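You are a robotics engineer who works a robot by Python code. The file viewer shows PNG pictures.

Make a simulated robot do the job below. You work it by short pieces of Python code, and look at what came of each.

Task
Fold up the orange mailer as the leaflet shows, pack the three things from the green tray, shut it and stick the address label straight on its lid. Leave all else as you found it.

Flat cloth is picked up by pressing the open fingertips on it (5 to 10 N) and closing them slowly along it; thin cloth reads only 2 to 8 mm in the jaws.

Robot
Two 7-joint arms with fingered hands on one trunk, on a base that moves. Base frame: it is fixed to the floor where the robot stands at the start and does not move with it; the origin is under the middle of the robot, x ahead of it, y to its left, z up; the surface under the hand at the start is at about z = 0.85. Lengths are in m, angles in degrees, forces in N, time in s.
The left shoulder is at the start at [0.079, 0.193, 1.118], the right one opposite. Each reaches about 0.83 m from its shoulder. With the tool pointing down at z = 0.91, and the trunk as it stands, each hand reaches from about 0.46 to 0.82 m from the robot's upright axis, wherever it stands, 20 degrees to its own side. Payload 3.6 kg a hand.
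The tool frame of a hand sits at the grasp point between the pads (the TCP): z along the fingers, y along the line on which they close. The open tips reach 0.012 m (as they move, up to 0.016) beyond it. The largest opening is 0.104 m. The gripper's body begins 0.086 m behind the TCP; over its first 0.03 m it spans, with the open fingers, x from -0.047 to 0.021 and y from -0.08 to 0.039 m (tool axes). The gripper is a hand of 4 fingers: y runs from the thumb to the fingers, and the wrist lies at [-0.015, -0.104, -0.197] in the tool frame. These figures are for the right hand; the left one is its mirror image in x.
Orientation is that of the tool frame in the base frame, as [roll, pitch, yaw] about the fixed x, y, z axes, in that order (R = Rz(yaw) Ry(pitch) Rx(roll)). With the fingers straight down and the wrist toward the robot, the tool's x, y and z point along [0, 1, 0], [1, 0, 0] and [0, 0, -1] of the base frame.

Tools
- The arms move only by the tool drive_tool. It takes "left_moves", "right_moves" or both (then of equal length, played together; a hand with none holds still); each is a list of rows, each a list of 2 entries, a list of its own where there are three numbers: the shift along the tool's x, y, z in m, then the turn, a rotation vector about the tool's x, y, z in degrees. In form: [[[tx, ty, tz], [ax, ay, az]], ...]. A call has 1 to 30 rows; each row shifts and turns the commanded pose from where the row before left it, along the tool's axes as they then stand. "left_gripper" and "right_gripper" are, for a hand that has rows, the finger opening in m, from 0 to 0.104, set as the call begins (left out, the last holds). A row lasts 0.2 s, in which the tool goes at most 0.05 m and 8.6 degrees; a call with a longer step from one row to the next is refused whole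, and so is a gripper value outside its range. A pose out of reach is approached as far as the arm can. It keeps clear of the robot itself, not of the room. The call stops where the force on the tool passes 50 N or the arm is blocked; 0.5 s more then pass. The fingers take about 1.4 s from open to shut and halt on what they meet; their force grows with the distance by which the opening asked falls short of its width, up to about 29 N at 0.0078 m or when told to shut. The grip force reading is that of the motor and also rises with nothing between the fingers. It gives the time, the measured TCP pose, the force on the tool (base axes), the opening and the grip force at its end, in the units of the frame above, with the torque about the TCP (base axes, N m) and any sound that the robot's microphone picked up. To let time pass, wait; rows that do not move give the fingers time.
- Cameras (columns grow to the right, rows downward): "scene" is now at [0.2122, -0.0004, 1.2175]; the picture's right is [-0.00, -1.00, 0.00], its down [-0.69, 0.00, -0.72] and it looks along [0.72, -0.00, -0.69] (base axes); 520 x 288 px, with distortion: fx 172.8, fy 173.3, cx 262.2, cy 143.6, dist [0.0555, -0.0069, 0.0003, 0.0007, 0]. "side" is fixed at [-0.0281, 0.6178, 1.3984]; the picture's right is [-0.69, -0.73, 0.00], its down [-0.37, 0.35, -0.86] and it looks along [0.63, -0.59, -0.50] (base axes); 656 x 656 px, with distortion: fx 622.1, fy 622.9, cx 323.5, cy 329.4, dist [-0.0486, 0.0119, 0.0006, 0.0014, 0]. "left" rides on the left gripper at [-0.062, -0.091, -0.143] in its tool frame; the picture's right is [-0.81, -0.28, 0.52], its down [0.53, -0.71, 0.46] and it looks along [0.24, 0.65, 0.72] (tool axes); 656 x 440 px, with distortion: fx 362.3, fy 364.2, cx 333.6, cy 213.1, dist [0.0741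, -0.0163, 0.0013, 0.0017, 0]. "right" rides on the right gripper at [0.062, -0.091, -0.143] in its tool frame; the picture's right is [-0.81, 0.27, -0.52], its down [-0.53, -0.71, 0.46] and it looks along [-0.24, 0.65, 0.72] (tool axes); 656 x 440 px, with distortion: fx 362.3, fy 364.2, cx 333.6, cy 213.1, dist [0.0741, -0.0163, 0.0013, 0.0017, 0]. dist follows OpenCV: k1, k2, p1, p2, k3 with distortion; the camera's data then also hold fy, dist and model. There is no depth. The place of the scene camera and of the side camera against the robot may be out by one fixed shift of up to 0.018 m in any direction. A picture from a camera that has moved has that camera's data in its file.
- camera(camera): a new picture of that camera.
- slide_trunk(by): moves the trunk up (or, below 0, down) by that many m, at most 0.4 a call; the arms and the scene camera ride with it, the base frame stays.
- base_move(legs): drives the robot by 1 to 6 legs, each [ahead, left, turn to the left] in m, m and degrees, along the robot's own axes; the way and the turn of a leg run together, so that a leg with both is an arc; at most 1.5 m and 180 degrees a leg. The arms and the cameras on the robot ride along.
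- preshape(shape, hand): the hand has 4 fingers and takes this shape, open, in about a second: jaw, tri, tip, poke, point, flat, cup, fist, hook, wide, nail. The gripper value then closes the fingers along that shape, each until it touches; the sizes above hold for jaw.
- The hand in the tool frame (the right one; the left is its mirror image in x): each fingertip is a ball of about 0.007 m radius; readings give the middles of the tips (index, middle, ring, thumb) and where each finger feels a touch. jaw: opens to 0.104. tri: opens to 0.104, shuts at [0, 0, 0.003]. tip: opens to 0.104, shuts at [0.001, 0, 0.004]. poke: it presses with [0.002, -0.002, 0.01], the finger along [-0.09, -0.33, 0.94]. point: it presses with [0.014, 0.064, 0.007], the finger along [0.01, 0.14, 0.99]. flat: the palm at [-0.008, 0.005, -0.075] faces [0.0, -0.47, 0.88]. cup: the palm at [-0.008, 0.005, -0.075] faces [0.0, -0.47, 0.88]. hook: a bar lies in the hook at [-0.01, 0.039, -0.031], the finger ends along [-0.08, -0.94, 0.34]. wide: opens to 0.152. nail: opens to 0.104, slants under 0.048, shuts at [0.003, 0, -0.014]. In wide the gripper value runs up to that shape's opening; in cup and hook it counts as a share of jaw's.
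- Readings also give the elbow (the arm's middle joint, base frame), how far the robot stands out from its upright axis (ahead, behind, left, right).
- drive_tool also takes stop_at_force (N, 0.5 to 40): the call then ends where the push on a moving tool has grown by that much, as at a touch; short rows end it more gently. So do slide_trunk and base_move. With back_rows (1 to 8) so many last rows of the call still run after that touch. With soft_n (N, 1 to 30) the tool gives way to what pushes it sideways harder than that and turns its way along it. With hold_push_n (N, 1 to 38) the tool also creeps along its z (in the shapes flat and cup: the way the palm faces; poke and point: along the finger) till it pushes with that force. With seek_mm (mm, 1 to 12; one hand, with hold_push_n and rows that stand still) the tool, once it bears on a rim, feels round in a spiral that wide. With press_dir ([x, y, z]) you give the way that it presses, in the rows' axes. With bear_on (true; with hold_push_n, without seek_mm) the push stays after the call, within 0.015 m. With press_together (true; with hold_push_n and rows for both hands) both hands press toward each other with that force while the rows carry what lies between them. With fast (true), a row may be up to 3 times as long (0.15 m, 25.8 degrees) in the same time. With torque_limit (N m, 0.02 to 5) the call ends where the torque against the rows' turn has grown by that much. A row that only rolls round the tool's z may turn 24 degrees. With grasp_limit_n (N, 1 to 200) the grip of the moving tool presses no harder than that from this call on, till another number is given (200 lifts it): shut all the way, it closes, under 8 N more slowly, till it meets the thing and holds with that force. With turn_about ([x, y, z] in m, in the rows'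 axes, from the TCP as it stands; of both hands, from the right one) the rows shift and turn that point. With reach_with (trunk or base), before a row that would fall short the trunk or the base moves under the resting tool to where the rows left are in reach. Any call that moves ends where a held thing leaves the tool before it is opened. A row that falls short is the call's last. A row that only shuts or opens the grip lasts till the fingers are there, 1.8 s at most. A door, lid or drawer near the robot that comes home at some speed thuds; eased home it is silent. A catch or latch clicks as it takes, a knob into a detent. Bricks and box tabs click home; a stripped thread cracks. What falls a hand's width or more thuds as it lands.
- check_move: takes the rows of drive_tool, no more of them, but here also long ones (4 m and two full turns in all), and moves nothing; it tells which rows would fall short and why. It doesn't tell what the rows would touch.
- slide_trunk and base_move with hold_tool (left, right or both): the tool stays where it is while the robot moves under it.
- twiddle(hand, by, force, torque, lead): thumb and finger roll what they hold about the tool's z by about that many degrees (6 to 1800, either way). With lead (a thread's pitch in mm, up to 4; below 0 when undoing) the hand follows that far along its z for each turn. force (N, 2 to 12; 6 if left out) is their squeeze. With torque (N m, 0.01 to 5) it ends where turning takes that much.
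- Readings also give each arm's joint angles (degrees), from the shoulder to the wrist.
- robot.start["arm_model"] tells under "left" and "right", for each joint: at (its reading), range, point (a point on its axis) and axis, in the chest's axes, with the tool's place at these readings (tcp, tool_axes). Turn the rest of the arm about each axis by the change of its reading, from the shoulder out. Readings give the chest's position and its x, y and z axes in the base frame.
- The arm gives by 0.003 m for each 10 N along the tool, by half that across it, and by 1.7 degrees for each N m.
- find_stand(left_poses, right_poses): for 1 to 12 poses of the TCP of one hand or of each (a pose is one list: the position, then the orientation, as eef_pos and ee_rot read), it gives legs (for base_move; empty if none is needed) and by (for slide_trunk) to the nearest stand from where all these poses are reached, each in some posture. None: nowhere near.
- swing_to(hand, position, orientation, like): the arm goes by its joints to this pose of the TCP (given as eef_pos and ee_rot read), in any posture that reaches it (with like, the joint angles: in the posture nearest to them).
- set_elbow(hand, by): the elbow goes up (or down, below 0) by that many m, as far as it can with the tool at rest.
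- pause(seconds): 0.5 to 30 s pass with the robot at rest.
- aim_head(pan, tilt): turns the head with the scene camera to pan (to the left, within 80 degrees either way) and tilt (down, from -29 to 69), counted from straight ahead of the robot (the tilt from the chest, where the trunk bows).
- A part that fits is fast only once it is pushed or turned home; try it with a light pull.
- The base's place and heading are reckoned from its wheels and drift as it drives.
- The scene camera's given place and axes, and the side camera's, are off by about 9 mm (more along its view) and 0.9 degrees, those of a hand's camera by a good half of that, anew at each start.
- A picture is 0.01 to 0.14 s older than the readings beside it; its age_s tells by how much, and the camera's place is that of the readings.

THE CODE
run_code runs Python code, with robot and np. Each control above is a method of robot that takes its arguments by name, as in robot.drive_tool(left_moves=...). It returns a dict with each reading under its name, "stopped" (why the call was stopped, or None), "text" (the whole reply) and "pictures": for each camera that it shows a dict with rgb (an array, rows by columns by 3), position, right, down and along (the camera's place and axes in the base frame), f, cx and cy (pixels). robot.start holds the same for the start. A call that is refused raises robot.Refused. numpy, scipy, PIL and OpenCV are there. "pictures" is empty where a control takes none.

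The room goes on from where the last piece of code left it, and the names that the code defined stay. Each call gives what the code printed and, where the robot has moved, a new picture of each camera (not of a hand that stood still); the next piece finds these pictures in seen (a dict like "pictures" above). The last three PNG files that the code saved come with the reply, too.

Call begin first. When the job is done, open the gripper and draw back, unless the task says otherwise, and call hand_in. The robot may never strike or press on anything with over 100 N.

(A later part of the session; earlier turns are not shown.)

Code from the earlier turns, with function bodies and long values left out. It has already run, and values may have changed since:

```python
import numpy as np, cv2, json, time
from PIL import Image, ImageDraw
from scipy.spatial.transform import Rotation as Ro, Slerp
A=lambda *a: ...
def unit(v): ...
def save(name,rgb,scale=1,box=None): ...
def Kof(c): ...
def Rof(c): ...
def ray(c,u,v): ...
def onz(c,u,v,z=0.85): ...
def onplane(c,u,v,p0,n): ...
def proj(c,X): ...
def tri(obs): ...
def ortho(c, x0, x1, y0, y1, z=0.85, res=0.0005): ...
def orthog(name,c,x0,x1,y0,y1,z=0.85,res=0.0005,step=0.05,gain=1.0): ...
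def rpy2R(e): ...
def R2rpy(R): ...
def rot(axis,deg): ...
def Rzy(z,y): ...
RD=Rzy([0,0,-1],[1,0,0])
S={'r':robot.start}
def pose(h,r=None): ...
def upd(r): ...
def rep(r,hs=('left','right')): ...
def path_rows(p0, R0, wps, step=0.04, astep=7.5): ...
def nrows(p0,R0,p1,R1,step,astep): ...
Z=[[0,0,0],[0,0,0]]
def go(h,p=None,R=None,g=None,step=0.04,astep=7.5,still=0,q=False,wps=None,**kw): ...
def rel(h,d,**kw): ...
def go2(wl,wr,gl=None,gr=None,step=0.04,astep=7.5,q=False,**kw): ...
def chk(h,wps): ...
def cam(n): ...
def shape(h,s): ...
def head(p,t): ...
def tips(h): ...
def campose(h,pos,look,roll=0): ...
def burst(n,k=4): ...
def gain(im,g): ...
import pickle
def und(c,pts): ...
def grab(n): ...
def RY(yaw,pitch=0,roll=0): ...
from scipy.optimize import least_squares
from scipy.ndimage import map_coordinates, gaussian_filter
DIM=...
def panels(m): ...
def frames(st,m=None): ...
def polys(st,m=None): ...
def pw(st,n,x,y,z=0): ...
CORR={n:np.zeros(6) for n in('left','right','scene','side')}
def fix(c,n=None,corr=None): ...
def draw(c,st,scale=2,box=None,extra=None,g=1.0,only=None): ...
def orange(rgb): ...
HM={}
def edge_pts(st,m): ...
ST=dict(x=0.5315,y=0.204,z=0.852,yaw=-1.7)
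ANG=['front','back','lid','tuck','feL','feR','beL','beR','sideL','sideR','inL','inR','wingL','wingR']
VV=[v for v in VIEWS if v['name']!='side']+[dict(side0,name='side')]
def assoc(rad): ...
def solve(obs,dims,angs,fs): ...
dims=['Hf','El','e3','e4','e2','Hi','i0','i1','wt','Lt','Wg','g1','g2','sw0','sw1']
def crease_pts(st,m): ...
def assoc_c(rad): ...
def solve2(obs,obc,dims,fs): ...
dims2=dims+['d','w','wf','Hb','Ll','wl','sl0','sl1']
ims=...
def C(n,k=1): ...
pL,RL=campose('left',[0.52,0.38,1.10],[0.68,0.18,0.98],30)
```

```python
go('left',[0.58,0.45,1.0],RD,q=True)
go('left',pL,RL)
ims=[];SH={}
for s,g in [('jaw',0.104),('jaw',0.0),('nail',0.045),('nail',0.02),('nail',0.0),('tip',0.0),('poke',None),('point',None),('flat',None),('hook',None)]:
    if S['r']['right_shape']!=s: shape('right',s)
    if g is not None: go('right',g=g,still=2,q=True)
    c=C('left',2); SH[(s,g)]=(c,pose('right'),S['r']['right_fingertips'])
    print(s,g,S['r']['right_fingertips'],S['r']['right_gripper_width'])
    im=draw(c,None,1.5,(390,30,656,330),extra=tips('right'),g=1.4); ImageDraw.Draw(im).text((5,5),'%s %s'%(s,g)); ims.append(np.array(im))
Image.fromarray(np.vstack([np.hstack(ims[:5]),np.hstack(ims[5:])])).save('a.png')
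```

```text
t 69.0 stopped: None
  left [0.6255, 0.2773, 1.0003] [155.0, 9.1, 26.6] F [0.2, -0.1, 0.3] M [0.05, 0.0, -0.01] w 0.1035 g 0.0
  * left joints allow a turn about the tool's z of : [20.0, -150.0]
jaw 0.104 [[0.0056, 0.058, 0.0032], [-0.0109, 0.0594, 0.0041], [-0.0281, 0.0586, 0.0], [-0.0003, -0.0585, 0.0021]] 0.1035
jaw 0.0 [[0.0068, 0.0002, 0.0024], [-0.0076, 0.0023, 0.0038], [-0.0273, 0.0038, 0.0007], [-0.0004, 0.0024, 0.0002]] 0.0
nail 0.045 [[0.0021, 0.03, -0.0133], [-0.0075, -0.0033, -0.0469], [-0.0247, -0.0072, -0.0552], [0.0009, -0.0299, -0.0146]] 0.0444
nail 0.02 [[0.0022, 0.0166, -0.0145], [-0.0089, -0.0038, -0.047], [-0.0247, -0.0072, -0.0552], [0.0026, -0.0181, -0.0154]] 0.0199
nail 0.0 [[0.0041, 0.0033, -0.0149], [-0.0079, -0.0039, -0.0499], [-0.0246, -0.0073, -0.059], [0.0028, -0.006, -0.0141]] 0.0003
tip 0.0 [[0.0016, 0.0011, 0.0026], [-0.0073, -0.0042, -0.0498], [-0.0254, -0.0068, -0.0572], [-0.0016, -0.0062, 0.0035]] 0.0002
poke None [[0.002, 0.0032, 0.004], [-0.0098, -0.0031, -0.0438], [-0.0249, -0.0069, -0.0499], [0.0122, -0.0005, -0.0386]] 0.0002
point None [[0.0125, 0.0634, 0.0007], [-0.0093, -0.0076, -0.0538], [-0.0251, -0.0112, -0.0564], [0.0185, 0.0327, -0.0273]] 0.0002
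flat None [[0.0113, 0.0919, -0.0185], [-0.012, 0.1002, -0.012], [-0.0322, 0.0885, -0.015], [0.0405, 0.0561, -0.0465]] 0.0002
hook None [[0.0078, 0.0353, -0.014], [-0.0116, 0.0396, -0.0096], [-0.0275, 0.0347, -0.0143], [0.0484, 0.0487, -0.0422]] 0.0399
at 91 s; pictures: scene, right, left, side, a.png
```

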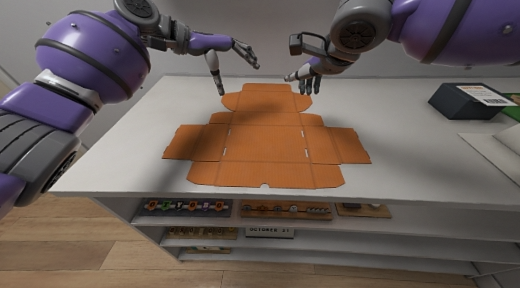

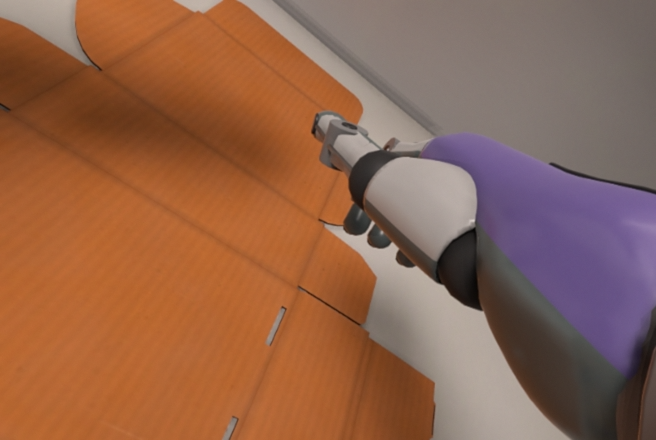

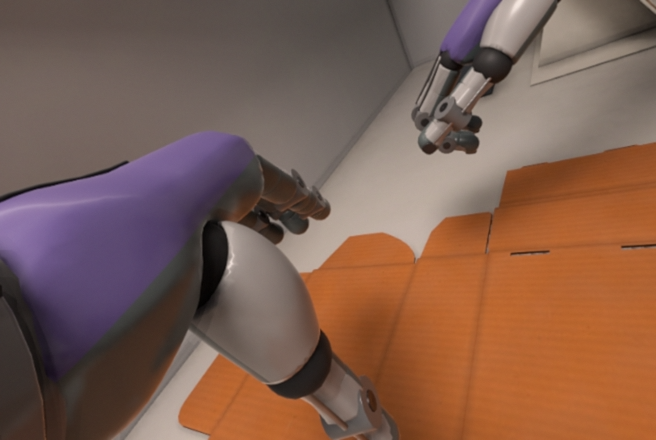

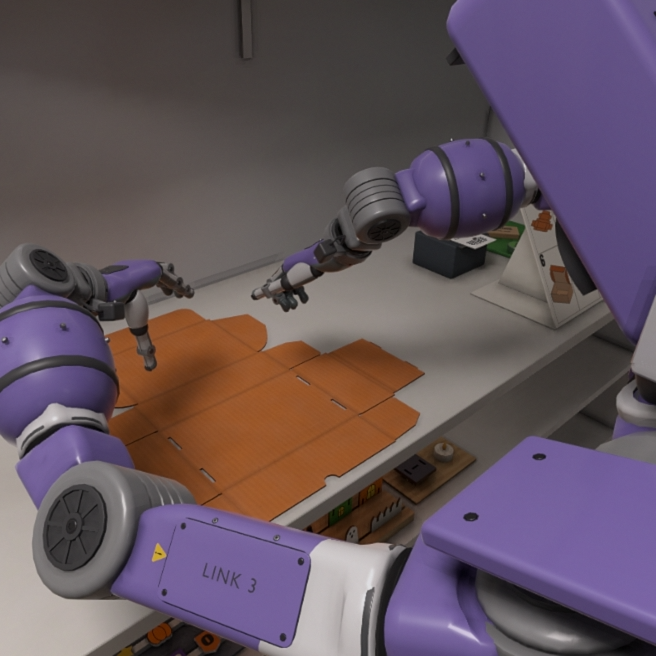

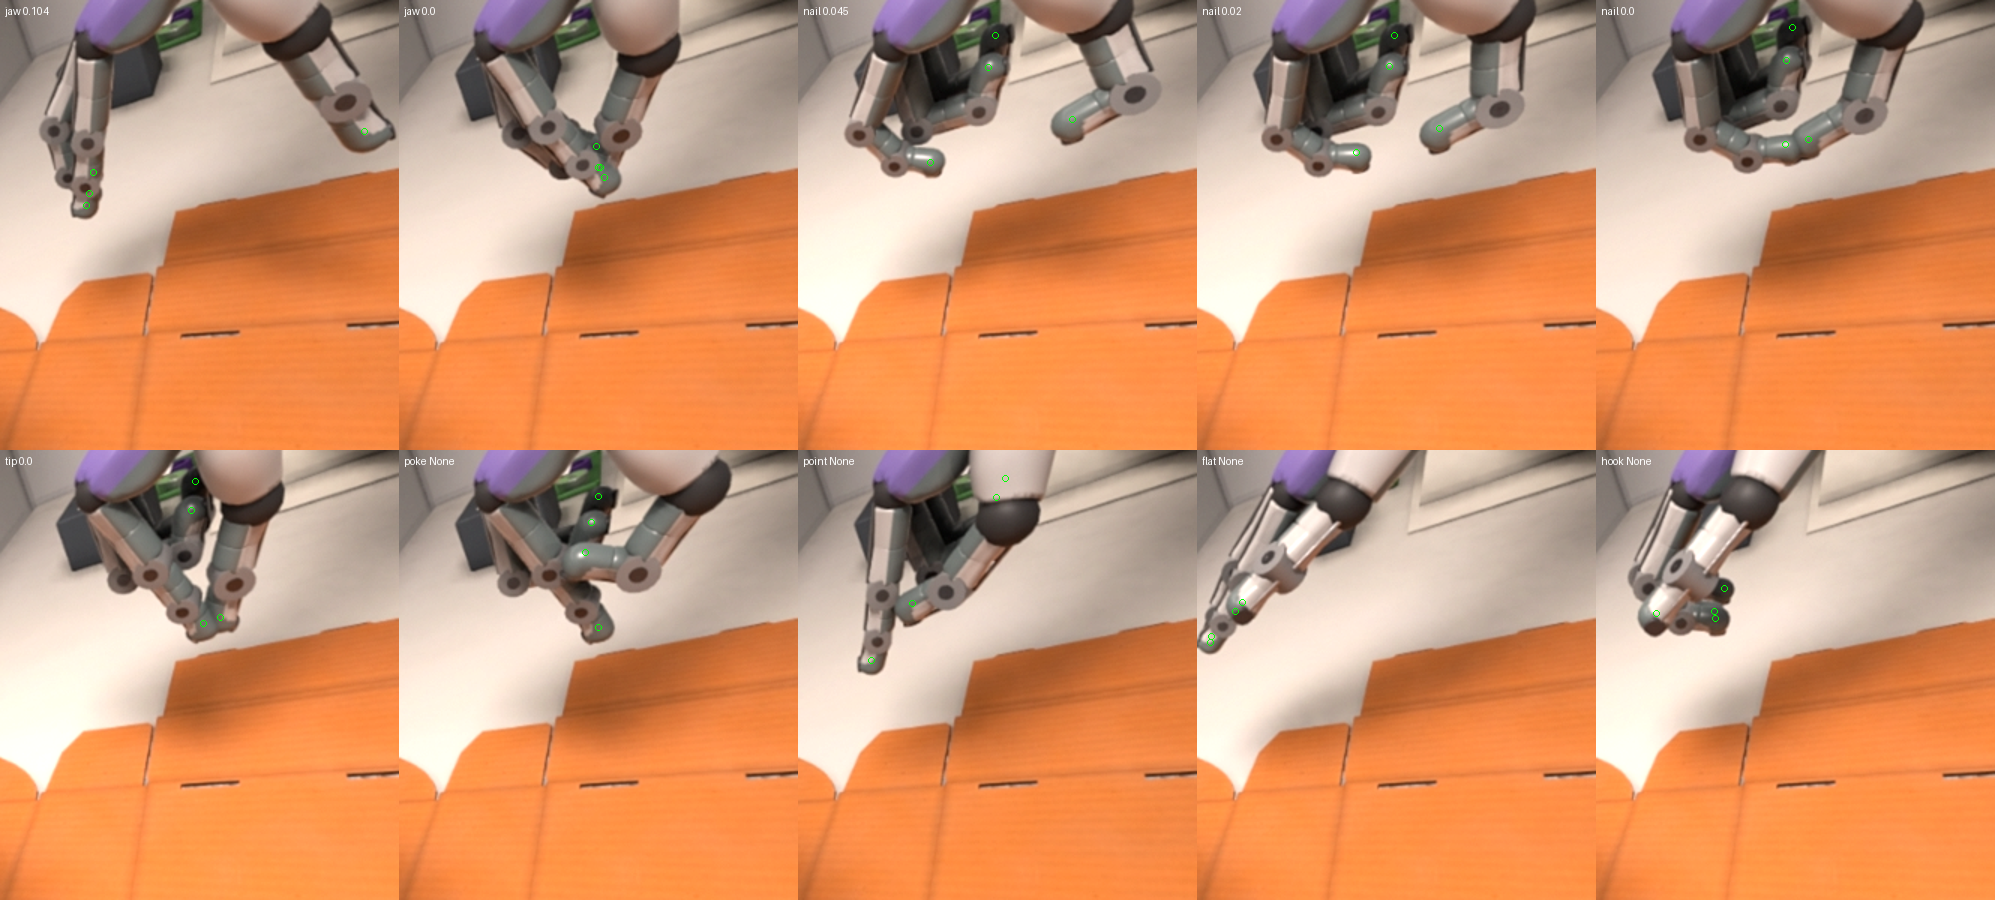

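```python
def toolview(c,pR,x=0.003,y0=-0.09,y1=0.09,z0=-0.09,z1=0.025,res=0.00025,g=1.4):
    p,R=pR; ys=np.arange(y1,y0,-res); zs=np.arange(z0,z1,res); ZZ,YY=np.meshgrid(zs,ys,indexing='ij')
    X=p+np.stack([np.full(ZZ.size,x),YY.ravel(),ZZ.ravel()],1)@R.T
    uv=np.nan_to_num(proj(c,X),nan=-10).reshape(len(zs),len(ys),2).astype(np.float32)
    im=Image.fromarray(gain(cv2.remap(c['rgb'],uv[...,0],uv[...,1],cv2.INTER_CUBIC),g)); d=ImageDraw.Draw(im)
    for y in np.arange(-0.08,0.09,0.02):
        for z in np.arange(-0.08,0.03,0.02):
            u=(y1-y)/res; v=(z-z0)/res; d.line([u-3,v,u+3,v],fill=(0,255,255)); d.line([u,v-3,u,v+3],fill=(0,255,255))
        d.text(((y1-y)/res-10,2),'%.2f'%y,fill=(0,0,255))
    for z in np.arange(-0.08,0.03,0.02): d.text((2,(z-z0)/res-5),'%.2f'%z,fill=(0,0,255))
    return np.array(im)
ims=[toolview(SH[k][0],SH[k][1]) for k in [('nail',0.045),('jaw',0.104),('poke',None),('point',None)]]
Image.fromarray(np.vstack([np.hstack(ims[:2]),np.hstack(ims[2:])])).save('a.png')
```

```text
at 91 s; pictures: a.png
```

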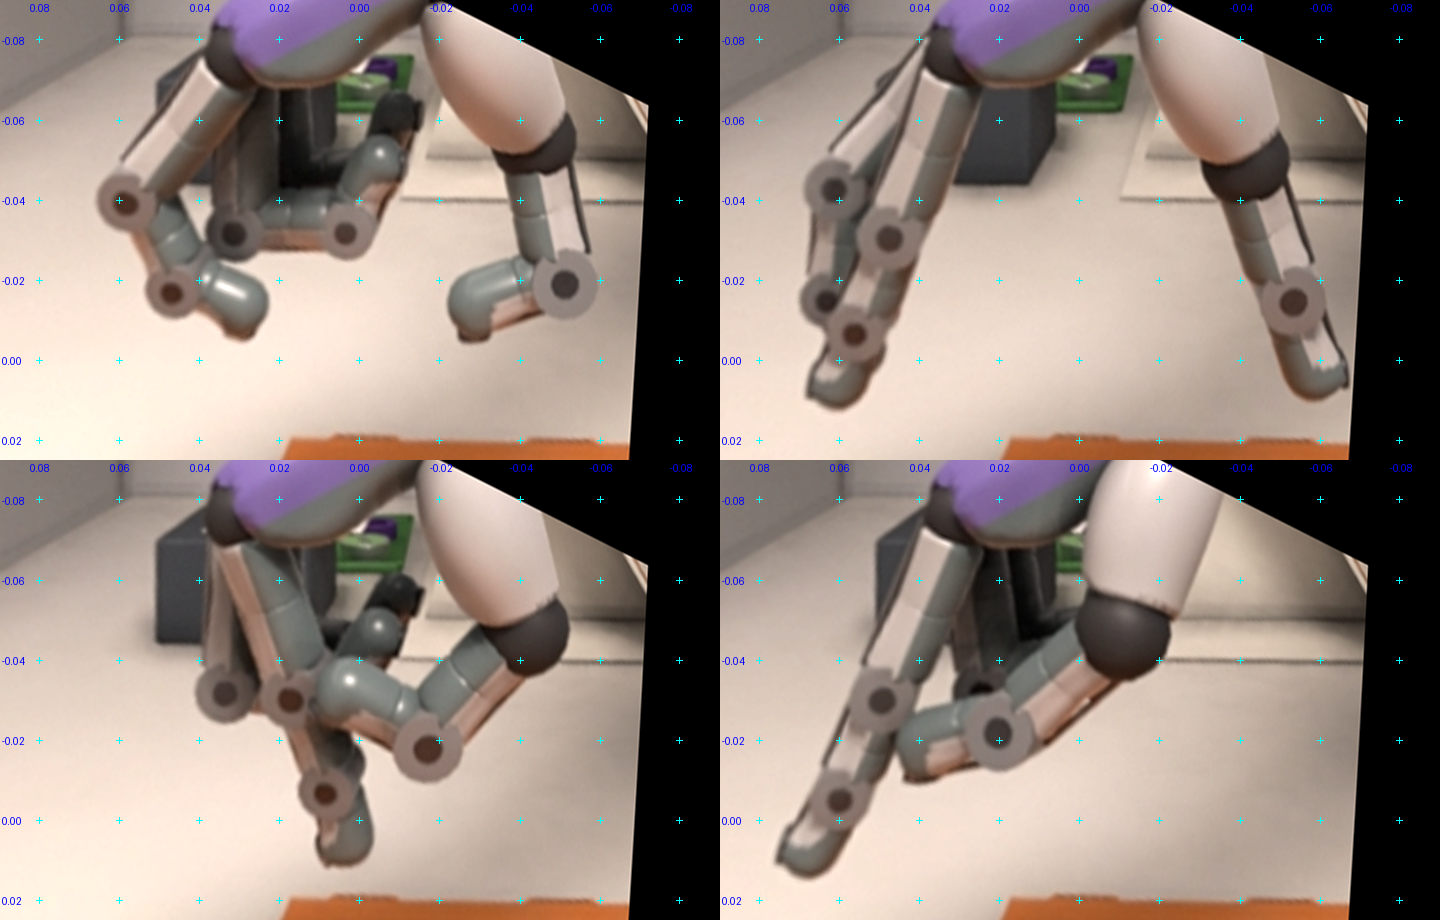

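```python
shape('right','jaw')
go('right',[0.55,-0.03,1.10],RY(45,-10),g=0.104,q=True)
go('left',[0.55,0.43,1.10],RY(-45,-10),q=True)
r=upd(robot.base_move(legs=[[-0.09,0,0]])); rep(r); print(r['robot x, y, heading'])
def fitstate(cs,keys,rads=(14,8,4),st=None,names=None,verbose=True):
    st=dict(st or ST)
    for rad in rads:
        X,Tg,In=edge_pts(st,DIM); obs=[]
        Pn=panels(DIM); lab=[n for n in Pn for i in Pn[n][4] for t in range(3 if n not in('front','tuck') else 6)]
        for c in cs:
            uv=proj(c,X); t=proj(c,Tg)-uv; t/=np.linalg.norm(t,axis=1)[:,None]; nn=np.c_[-t[:,1],t[:,0]]; nn*=np.sign(((proj(c,In)-uv)*nn).sum(1))[:,None]
            O=gaussian_filter(orange(c['rgb']),0.6); Hh,Ww=O.shape; rr=rad if c['name']!='scene' else max(2,rad/2); s=np.arange(-rr,rr+.01,0.25); idx=[];pt=[];no=[]
            for i,u in enumerate(uv):
                if names and not lab[i].startswith(tuple(names)): continue
                if not np.isfinite(u).all() or not np.isfinite(nn[i]).all() or u[0]<rr+2 or u[1]<rr+2 or u[0]>Ww-rr-2 or u[1]>Hh-rr-2: continue
                if c['name'] in HM and HM[c['name']][int(u[1]),int(u[0])]: continue
                pr=map_coordinates(O,[u[1]+s*nn[i,1],u[0]+s*nn[i,0]],order=3,prefilter=False); gr=np.gradient(pr)*4; j=np.argmax(gr)
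                if gr[j]<10 or j<2 or j>len(s)-3: continue
                idx.append(i); pt.append(u+s[j]*nn[i]); no.append(nn[i])
            obs.append((np.array(idx,int),np.array(pt).reshape(-1,2),np.array(no).reshape(-1,2)))
        x0=np.array([st.get(k,0.) for k in keys]); sc=np.array([0.02 if k in 'xyz' else 20 for k in keys])
        def f(x):
            s2=dict(st); s2.update(zip(keys,x)); X=edge_pts(s2,DIM)[0]
            return np.concatenate([np.nan_to_num(((proj(c,X[o[0]])-o[1])*o[2]).sum(1)) for c,o in zip(cs,obs) if len(o[0])]+[(x-x0)/sc])
        s=least_squares(f,x0,loss='cauchy',f_scale=max(0.7,rad/5),x_scale=sc); st.update(zip(keys,map(float,s.x)))
    if verbose: print('fit',{k:round(st[k],4 if k in 'xyz' else 1) for k in keys},'med',round(np.median(abs(s.fun)),2),'n',len(s.fun))
    return st
cl,cr,cs_=C('left',2),C('right',2),C('scene',2)
ST=fitstate([cl,cr,cs_],['x','y','yaw'])
orthog('a.png',cl,0.28,0.60,-0.1,0.72,res=0.0006,z=0.85)
orthog('b.png',cr,0.28,0.60,-0.1,0.72,res=0.0006,z=0.85)
orthog('c.png',cs_,0.28,1.0,-0.3,0.8,res=0.001,z=0.85)
```

```text
t 97.3 stopped: None
  left [0.4627, 0.4285, 1.1013] [-170.3, -0.1, 44.8] F [-0.2, -0.7, -0.7] M [0.0, -0.04, 0.02] w 0.1035 g 0.0
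  right [0.4571, -0.0315, 1.1004] [-170.1, -0.2, 134.8] F [0.3, 0.4, -0.7] M [0.0, 0.02, -0.02] w 0.1029 g 0.1
[-0.1471, 0.21, -0.5]
fit {'x': 0.5351, 'y': 0.2013, 'yaw': -1.6} med 0.25 n 306
at 97 s; pictures: scene, right, left, side, a.png, b.png, c.png
```

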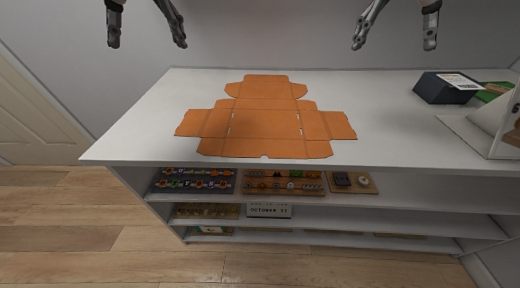

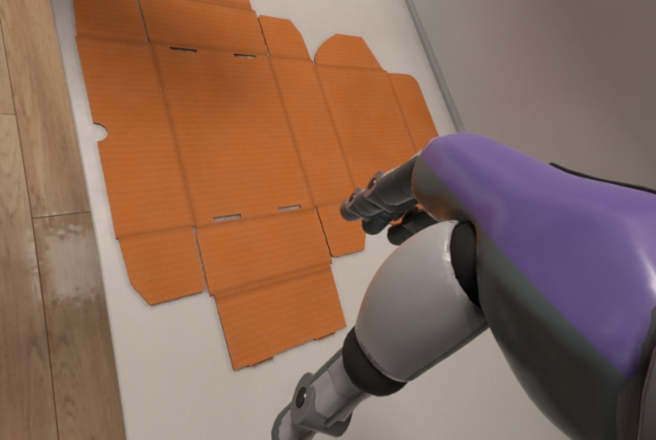

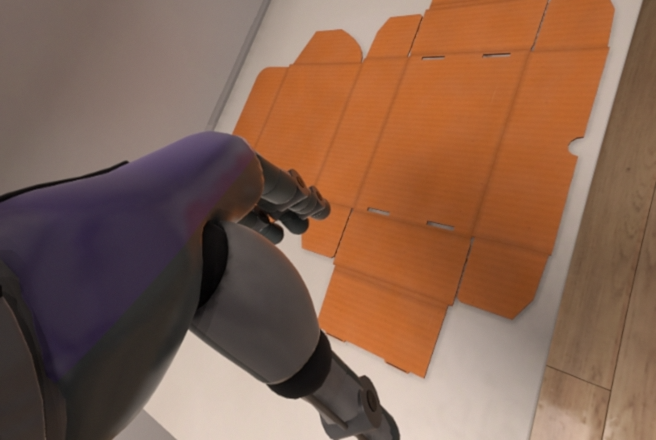

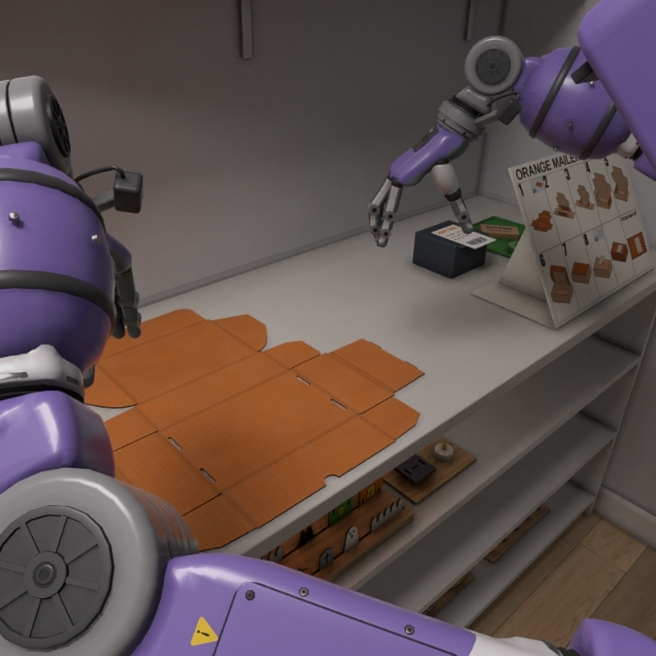

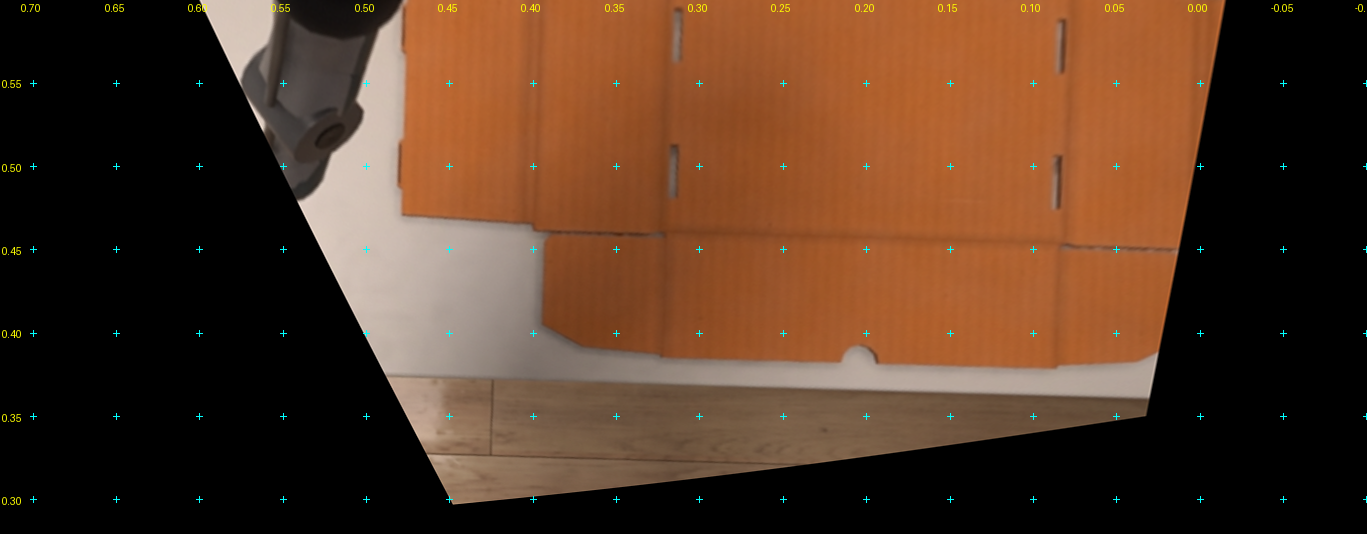

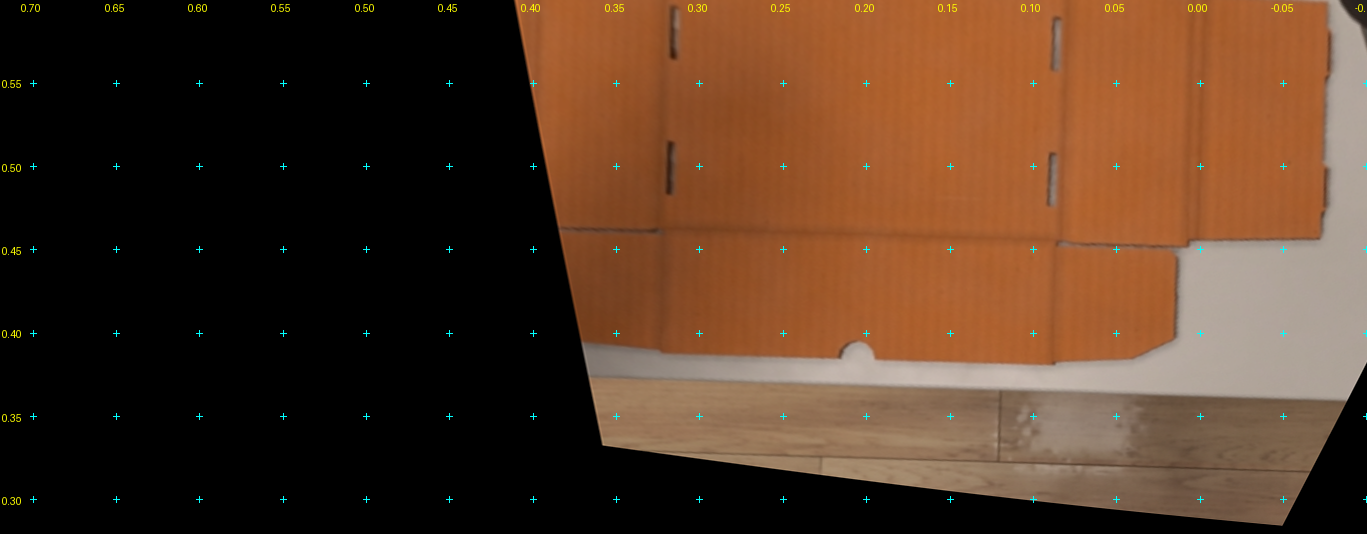

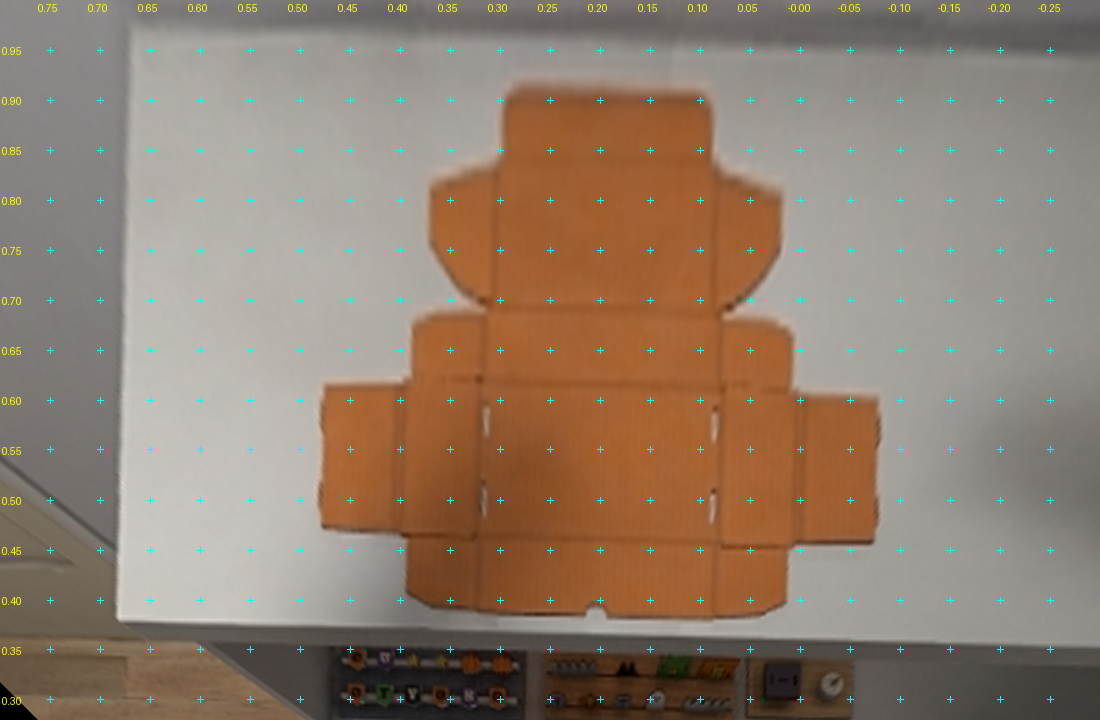

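```python
def BW(x,y,z=0,st=None):
    st=st or ST; return A(st['x'],st['y'],st['z'])+rot([0,0,1],st['yaw'])@A(x,y,z)
def BR(yaw,pitch=0,roll=0): return RY(yaw+ST['yaw'],pitch,roll)
Rh=BR(-80,1.0)
ph=BW(0.03,0.01,0.05)
chk('left',[(ph+A(0,0,0.05),Rh),(ph-A(0,0,0.04),Rh),(ph-A(0.12,0,0.04),Rh)])
go('right',[0.36,-0.08,1.02],RY(20,10),q=True)
go('left',wps=[(ph+A(0,0.05,0.1),Rh),(ph,Rh),(BW(0.03,0.01,0.018),Rh)])
r=go('left',BW(0.03,0.01,0.004),Rh,step=0.002,stop_at_force=4)
print(S['r']['left_joint angles'])
```

```text
left hand would fall short: row 1, 2 (row 1: the arm is stretched; short by 0.064 m and 8.0 degrees; another posture of the arm reaches the last pose; with reach_with the robot looks for a place from which the rows are in reach)
left fingertips at the last pose, as now bent (base frame): [[0.448, 0.152, 0.858], [0.465, 0.154, 0.857], [0.482, 0.155, 0.861], [0.437, 0.269, 0.858]]
t 100.5 stopped: None
  left [0.5368, 0.3037, 1.0273] [-177.9, 0.5, 18.0] F [-0.3, -0.5, -0.7] M [-0.02, -0.01, 0.01] w 0.1035 g 0.0
  * left hand out of reach, approached as far as the arm can : row 5 (row 5: the arm is stretched; short by 0.022 m and 4.0 degrees)
  * left joints allow a turn about the tool's z of : [0.0, 0.0]
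t 112.3 stopped: None
  left [0.5405, 0.262, 0.9412] [-179.0, 0.2, 13.2] F [0.0, 0.7, 0.0] M [-0.01, 0.0, 0.01] w 0.1035 g 0.1
  * left hand out of reach, approached as far as the arm can : row 8 (row 8: the arm is stretched; short by 0.003 m and 0.0 degrees)
  * left joints allow a turn about the tool's z of : [0.0, 0.0]
[120.7, 1.4, -53.4, 11.6, 87.4, -82.6, -68.9]
at 112 s; pictures: scene, right, left, side
```

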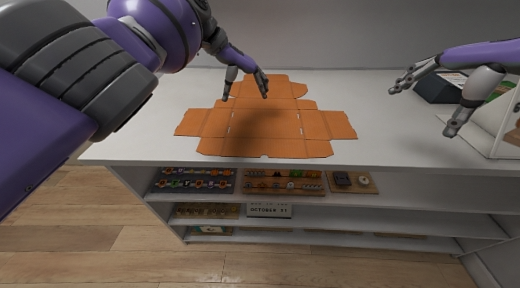

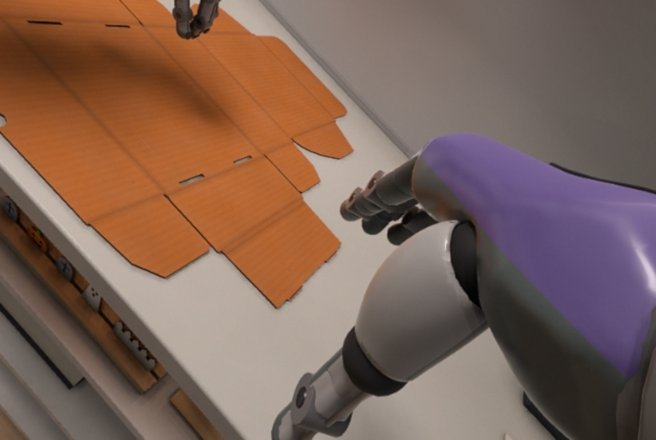

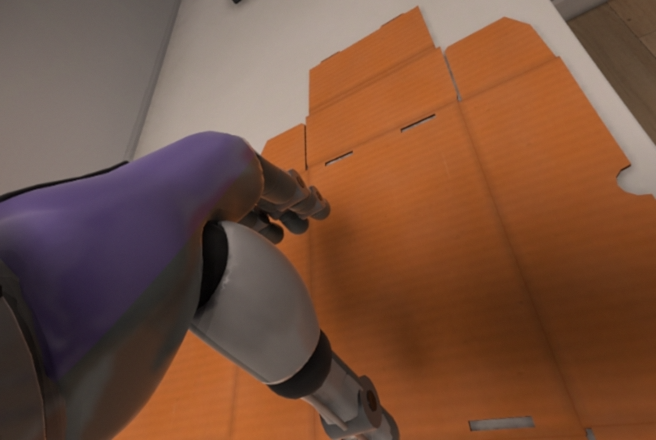

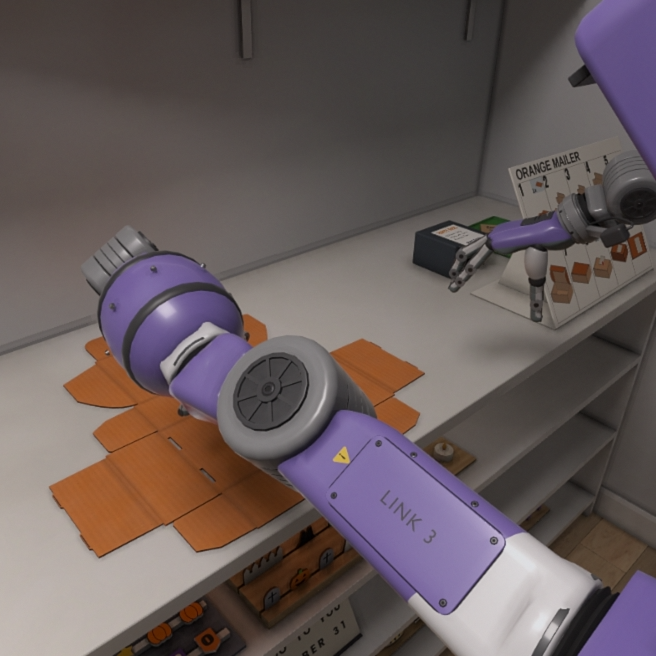

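```python
lib4 = r'''
class Abort(Exception): pass
def short(r): return any('out of reach' in k for k in r)
def guard(kw):
    t=robot.check_move(**kw)['text']
    if 'fall short' in t: raise Abort(t.split('\n')[0] if 'fall short' in t.split('\n')[0] else t)
def go(h,p=None,R=None,g=None,step=0.04,astep=7.5,still=0,q=False,wps=None,check=True,**kw):
    p0,R0=pose(h)
    if wps is None: wps=[(p0 if p is None else A(p),R0 if R is None else R)]
    rows=path_rows(p0,R0,wps,step,astep)+[Z]*still
    while rows:
        a={h+'_moves':rows[:30]}; rows=rows[30:]
        if check: guard(a)
        if g is not None: a[h+'_gripper']=g
        r=upd(robot.drive_tool(**a,**kw))
        if r['stopped']: break
    if not q or r['stopped'] or short(r) or any('sound' in k or 'heard' in k for k in r): rep(r,(h,))
    return r
def rep(r,hs=('left','right')):
    if r.get('stopped'): print('t',r.get('time'),'STOP:',r.get('stopped')[:110])
    for h in hs:
        if h+'_eef_pos' in r: print(' ',h,r[h+'_eef_pos'],r[h+'_ee_rot'],'F',r[h+'_wrist_force'],'w',r[h+'_gripper_width'],'g',r[h+'_grip_force'])
    for k in r:
        if k not in robot.start and k not in('pictures',) and 'joints allow' not in k and not k.startswith('stopped'): print('  *',k,':',r[k])
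def chk(h,wps):
    p0,R0=pose(h); rows=path_rows(p0,R0,wps,0.06,15)
    if len(rows)>30: rows=path_rows(p0,R0,[(w[0],w[1],1) for w in wps])
    t=robot.check_move(**{h+'_moves':rows})['text']; print(t.split('\n')[0]); return 'fall short' not in t
def tipoff(h,i=0): return A(S['r'][h+'_fingertips'][i])
def TP(h,X,R,i=0,off=None): return (A(X)-R@(tipoff(h,i) if off is None else A(off)),R)
def gotip(h,X,R=None,i=0,**kw):
    R=pose(h)[1] if R is None else R
    return go(h,wps=[TP(h,X,R,i)],**kw)
def F(h): return A(S['r'][h+'_wrist_force'])
def BW(x,y,z=0,st=None):
    st=st or ST; return A(st['x'],st['y'],st['z'])+rot([0,0,1],st['yaw'])@A(x,y,z)
def WB(X,st=None):
    st=st or ST; return (A(X)-A(st['x'],st['y'],st['z']))@rot([0,0,1],st['yaw'])
def BR(yaw,pitch=0,roll=0): return RY(yaw+ST['yaw'],pitch,roll)
def wait(s=0.6): return upd(robot.pause(seconds=s))
'''
open('lib4.py','w').write(lib4); exec(lib4)
Rh=BR(-40,1.0)
go('left',wps=[(BW(-0.005,0.0,0.05),Rh),(BW(-0.005,0.0,0.018),Rh)])
r=go('left',BW(-0.005,0.0,0.004),Rh,step=0.002,stop_at_force=4)
p0=pose('left')[0]
r=go('left',p0+rot([0,0,1],ST['yaw'])@A(-0.055,0,0),Rh,step=0.008,hold_push_n=6)
print(S['r']['left_joint angles'])
```

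```text
left [0.5303, 0.2028, 0.8701] [179.2, 0.1, 48.6] F [-0.6, 0.4, 0.4] w 0.1035 g 0.0
t 115.8 STOP: stopped in row 6 (left hand): the force on the tool changed by as much as was asked; the commanded pose now li
  left [0.5307, 0.2022, 0.8628] [179.0, 0.0, 48.6] F [0.1, 0.4, 0.1] w 0.1035 g 0.1
  * left_touch : [None, [0.0087, 0.062, 0.0125], None, None]
  left [0.4767, 0.2031, 0.863] [178.5, -0.2, 48.5] F [0.3, 0.7, 7.2] w 0.1039 g 0.1
  * left_touch : [None, [0.0093, 0.0634, 0.0128], None, [0.0004, -0.0603, 0.0085]]
[97.7, 22.5, -63.6, 82.2, 57.8, -64.5, 11.5]
at 118 s; pictures: scene, left, side
```

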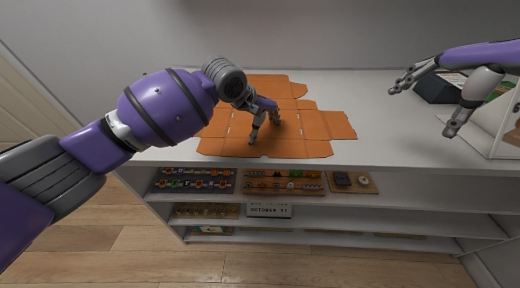

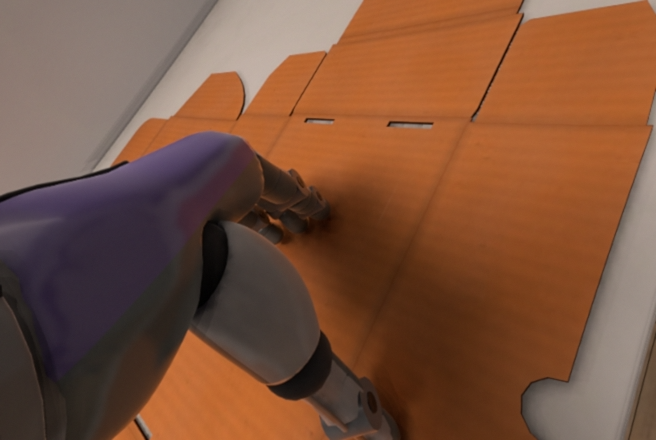

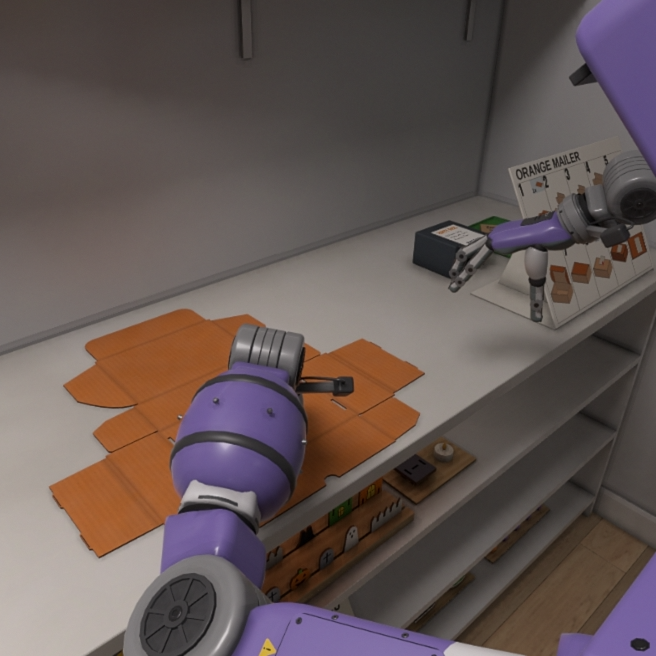

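```python
rel('left',[0,0,0.05],q=True)
shape('left','flat'); print(S['r']['left_fingertips'])
Rh=BR(-15,0)
gotip('left',BW(0.03,0.0,0.04),Rh,i=1,q=True)
gotip('left',BW(0.03,0.0,0.016),Rh,i=1,q=True)
r=gotip('left',BW(0.03,0.0,0.0),Rh,i=1,step=0.002,stop_at_force=4)
print(WB(tips('left')))
p0=pose('left')[0]
r=go('left',p0+rot([0,0,1],ST['yaw'])@A(-0.055,0,0),Rh,step=0.008,hold_push_n=6,press_dir=(pose('left')[1].T@A(0,0,-1)).tolist())
```

```text
[[-0.0107, 0.093, -0.0195], [0.0105, 0.103, -0.0169], [0.0314, 0.0924, -0.0173], [-0.0474, 0.0529, -0.0454]]
t 124.0 STOP: stopped in row 8 (left hand): the force on the tool changed by as much as was asked; the commanded pose now li
  left [0.4616, 0.2192, 0.8363] [179.1, 0.1, 73.8] F [1.1, 0.8, 2.9] w 0.0958 g 0.2
  * left_touch : [None, [0.0105, 0.1071, -0.0155], None, None]
[[ 0.0153 -0.0198  0.0105]
 [ 0.0318  0.0001  0.0066]
 [ 0.0275  0.0234  0.0108]
 [-0.0293 -0.0368  0.0332]]
  left [0.4069, 0.2203, 0.8356] [179.5, 0.2, 73.4] F [2.9, 0.4, 5.6] w 0.0958 g 0.1
  * left_touch : [None, [0.0115, 0.1081, -0.0167], None, None]
at 126 s; pictures: scene, left, side
```

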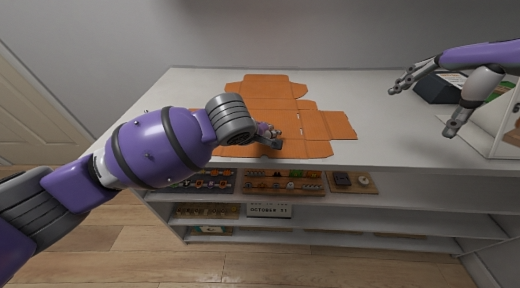

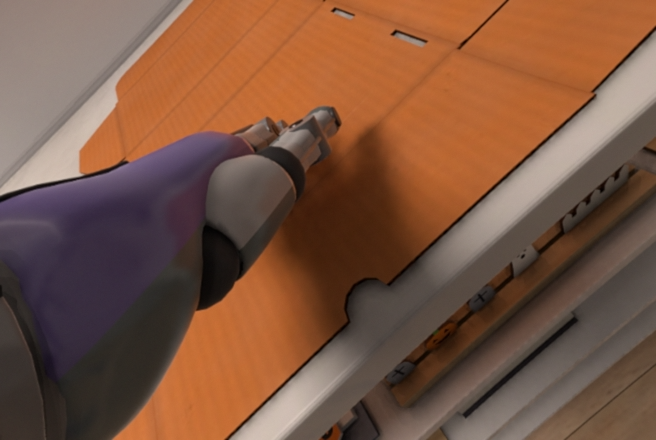

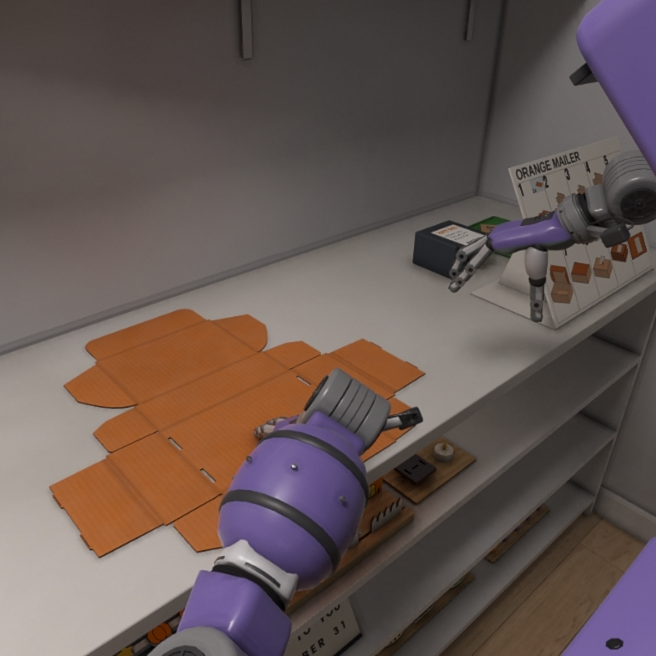

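```python
rel('left',[0,0,0.07],q=True)
shape('left','poke'); shape('right','poke')
print(S['r']['left_fingertips'],S['r']['right_fingertips'])
Rp=BR(0,5)
for h,s in(('left',1),('right',-1)):
    gotip(h,BW(0.088,s*0.24,0.06),Rp,q=True)
    gotip(h,BW(0.088,s*0.24,0.012),Rp,q=True)
    r=gotip(h,BW(0.088,s*0.24,-0.002),Rp,step=0.002,stop_at_force=3)
    print(WB(tips(h))[0])
d=rot([0,0,1],ST['yaw'])@A(-0.03,0,0)
r=go2([(pose('left')[0]+d,Rp)],[(pose('right')[0]+d,Rp)],step=0.004,hold_push_n=2,press_dir=(Rp.T@A(0,0,-1)).tolist())
print(WB(tips('left'))[0],WB(tips('right'))[0])
```

```text
[[-0.002, 0.0011, 0.0029], [0.0093, -0.0039, -0.0472], [0.0247, -0.0071, -0.0558], [-0.006, -0.003, -0.0406]] [[0.0015, 0.007, 0.0053], [-0.0083, -0.0022, -0.0447], [-0.0243, -0.0067, -0.0517], [0.0098, 0.0008, -0.0392]]
t 133.7 STOP: stopped in row 6 (left hand): the force on the tool changed by as much as was asked; the commanded pose now li
  left [0.6288, 0.4418, 0.8605] [174.9, 0.0, 88.5] F [-0.1, 0.6, 1.0] w 0.0 g 0.0
  * left_touch : [[-0.0049, 0.002, 0.0115], None, None, None]
[0.0873 0.2402 0.0059]
Traceback (most recent call last):
  File "code22", line 7, in <module>
    gotip(h,BW(0.088,s*0.24,0.06),Rp,q=True)
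    ~~~~~^^^^^^^^^^^^^^^^^^^^^^^^^^^^^^^^^^^
Abort: right hand would fall short: row 7 (row 7: joint 2 at its end (1 is at the shoulder); short by 0.009 m and 1.0 degrees; another posture of the arm reaches the last pose; with reach_with the robot looks for a place from which the rows are in reach)
at 134 s; pictures: scene, right, left, side
```

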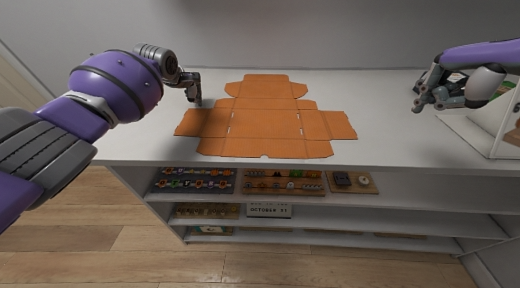

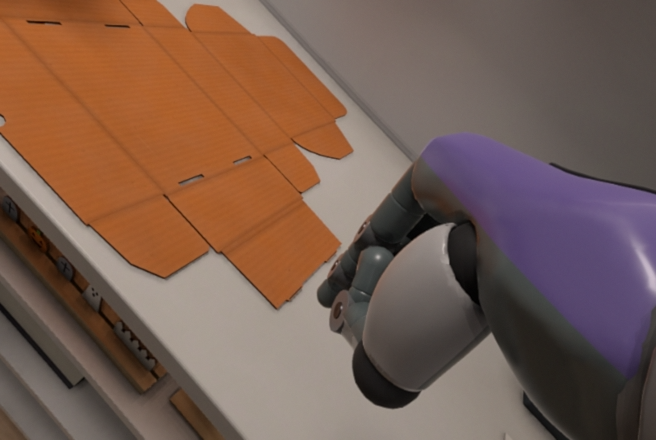

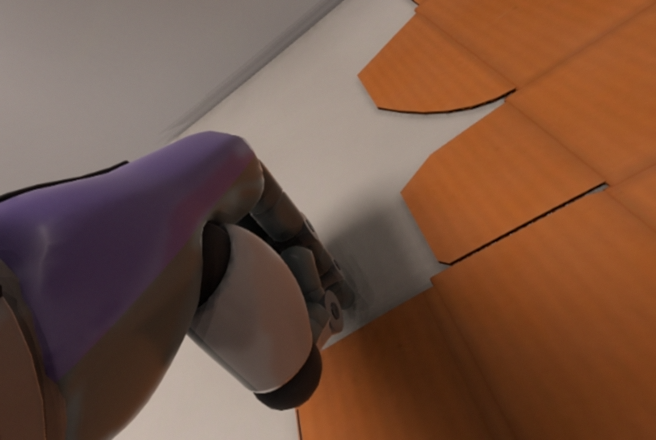

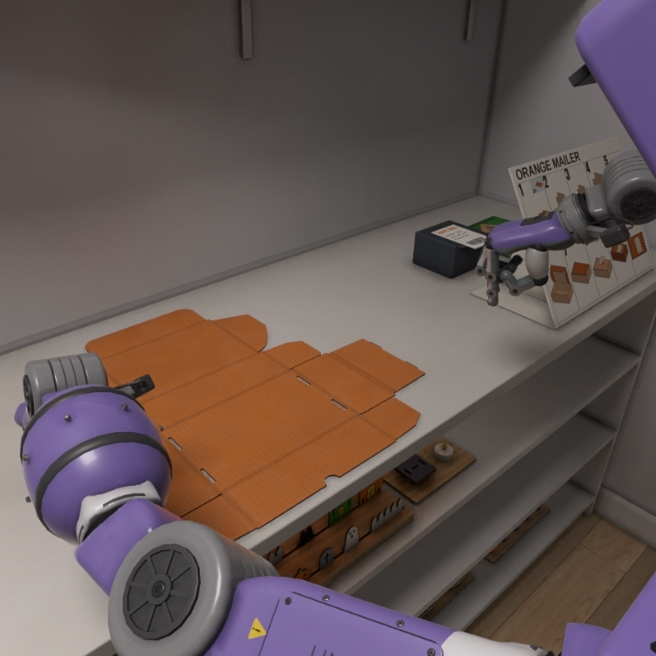

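```python
lib5 = r'''
AM=robot.start['arm_model']
def chest(r=None):
    r=r or S['r']; return A(r['chest position']),A(r['chest axes']).T
def fk(h,q,ch=None):
    m=AM[h]; pc,Rc=ch or chest(); R=np.eye(3); t=np.zeros(3); pts=[]; axs=[]
    for i in range(7):
        P_=A(m['point'][i]); a=A(m['axis'][i]); pts.append(pc+Rc@(R@P_+t)); axs.append(Rc@R@unit(a))
        Ri=Ro.from_rotvec(unit(a)*np.radians(q[i]-m['at'][i])).as_matrix(); t=R@(P_-Ri@P_)+t; R=R@Ri
    return pc+Rc@(R@A(m['tcp'])+t),Rc@R@A(m['tool_axes']).T,np.array(pts),np.array(axs)
def ik(h,p,R,q0,ch=None,it=60):
    q=A(q0).copy(); rg=A(AM[h]['range'])
    for k in range(it):
        p1,R1,pts,axs=fk(h,q,ch); e=np.r_[p-p1,0.25*Ro.from_matrix(R@R1.T).as_rotvec()]
        if np.linalg.norm(e)<2e-4: break
        J=np.vstack([np.cross(axs,p1-pts).T,0.25*axs.T]); dq=J.T@np.linalg.solve(J@J.T+1e-4*np.eye(6),e); dq*=min(1,0.3/np.abs(dq).max())
        q=np.clip(q+np.degrees(dq),rg[:,0]+1,rg[:,1]-1)
    return q,np.linalg.norm(e)
def margin(h,q): rg=A(AM[h]['range']); return np.minimum(q-rg[:,0],rg[:,1]-q).min()
def postures(h,p,R,n=40,show=6,ch=None):
    rng=np.random.default_rng(0); rg=A(AM[h]['range']); out=[]
    for i in range(n):
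        q,e=ik(h,A(p),R,rng.uniform(rg[:,0]*0.8,rg[:,1]*0.8),ch)
        if e<1e-3: out.append((margin(h,q),q,fk(h,q,ch)[2][3]))
    out.sort(key=lambda x:-x[0])
    for m,q,el in out[:show]: print(round(m),q.round(0),el.round(2))
    return out
def J(h): return A(S['r'][h+'_joint angles'])
def swing(h,p,R,like=None,q=False):
    k=dict(hand=h,position=list(map(float,p)),orientation=list(map(float,R2rpy(R))))
    if like is not None: k['like']=list(map(float,like))
    r=upd(robot.swing_to(**k))
    if not q or r['stopped']: rep(r,(h,)); print('   J',J(h),'elbow',S['r'][h+'_elbow'])
    return r
'''
open('lib5.py','w').write(lib5); exec(lib5)
for h in('left','right'):
    p,R,pts,_=fk(h,J(h)); print(h,J(h),p,pose(h)[0],R2rpy(R),pts[3],S['r'][h+'_elbow'],pts[1])
p,R=TP('right',BW(0.088,-0.24,0.1),Rp)
o=postures('right',p,R,show=14)
```

```text
left [103.2  21.9 -52.9  40.5  47.7 -53.7  12.8] [0.6278 0.4408 0.8592] [0.6288 0.4418 0.8605] [174.9605   0.0789  88.5743] [0.2196 0.4941 1.0376] [0.2208, 0.4937, 1.0378] [-0.0693  0.401   1.1154]
right [-31.5  98.   76.4 119.   84.8 -54.7  20.5] [ 0.3599 -0.0799  1.0181] [ 0.3608 -0.08    1.0193] [170.0236  -0.2958 110.2095] [-0.0066 -0.2897  1.1415] [-0.0051, -0.2908, 1.1402] [-0.0717  0.0158  1.1154]
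47 [108.  25. -47.  49.  44. -68.  15.] [ 0.22 -0.1   1.07]
47 [121.  30. -82.  49.  69. -56.  24.] [ 0.21 -0.12  1.12]
47 [108.  24. -45.  49.  43. -68.  15.] [ 0.22 -0.1   1.07]
47 [116.  29. -68.  49.  59. -61.  21.] [ 0.21 -0.11  1.1 ]
47 [113.  28. -60.  49.  53. -64.  19.] [ 0.21 -0.11  1.09]
46 [107.  24. -43.  49.  41. -69.  14.] [ 0.22 -0.09  1.06]
41 [103.  18. -27.  49.  29. -73.   8.] [ 0.22 -0.07  1.05]
41 [103.  18. -26.  49.  28. -73.   8.] [ 0.22 -0.07  1.05]
36 [101.  13. -13.  49.  17. -75.   2.] [ 0.22 -0.05  1.04]
31 [101.   8.  -0.  49.   6. -76.  -4.] [ 0.23 -0.03  1.03]
16 [105.  -7.  35.  49. -25. -74. -21.] [0.23 0.03 1.05]
14 [ 117.   29.  -71.   49. -119.   60. -158.] [ 0.21 -0.11  1.1 ]
12 [ 114.   28.  -63.   49. -125.   63. -160.] [ 0.21 -0.11  1.09]
11 [110. -12.  51.  49. 143.  70. 153.] [0.24 0.05 1.07]
at 134 s; pictures: none, as the robot has not moved
```

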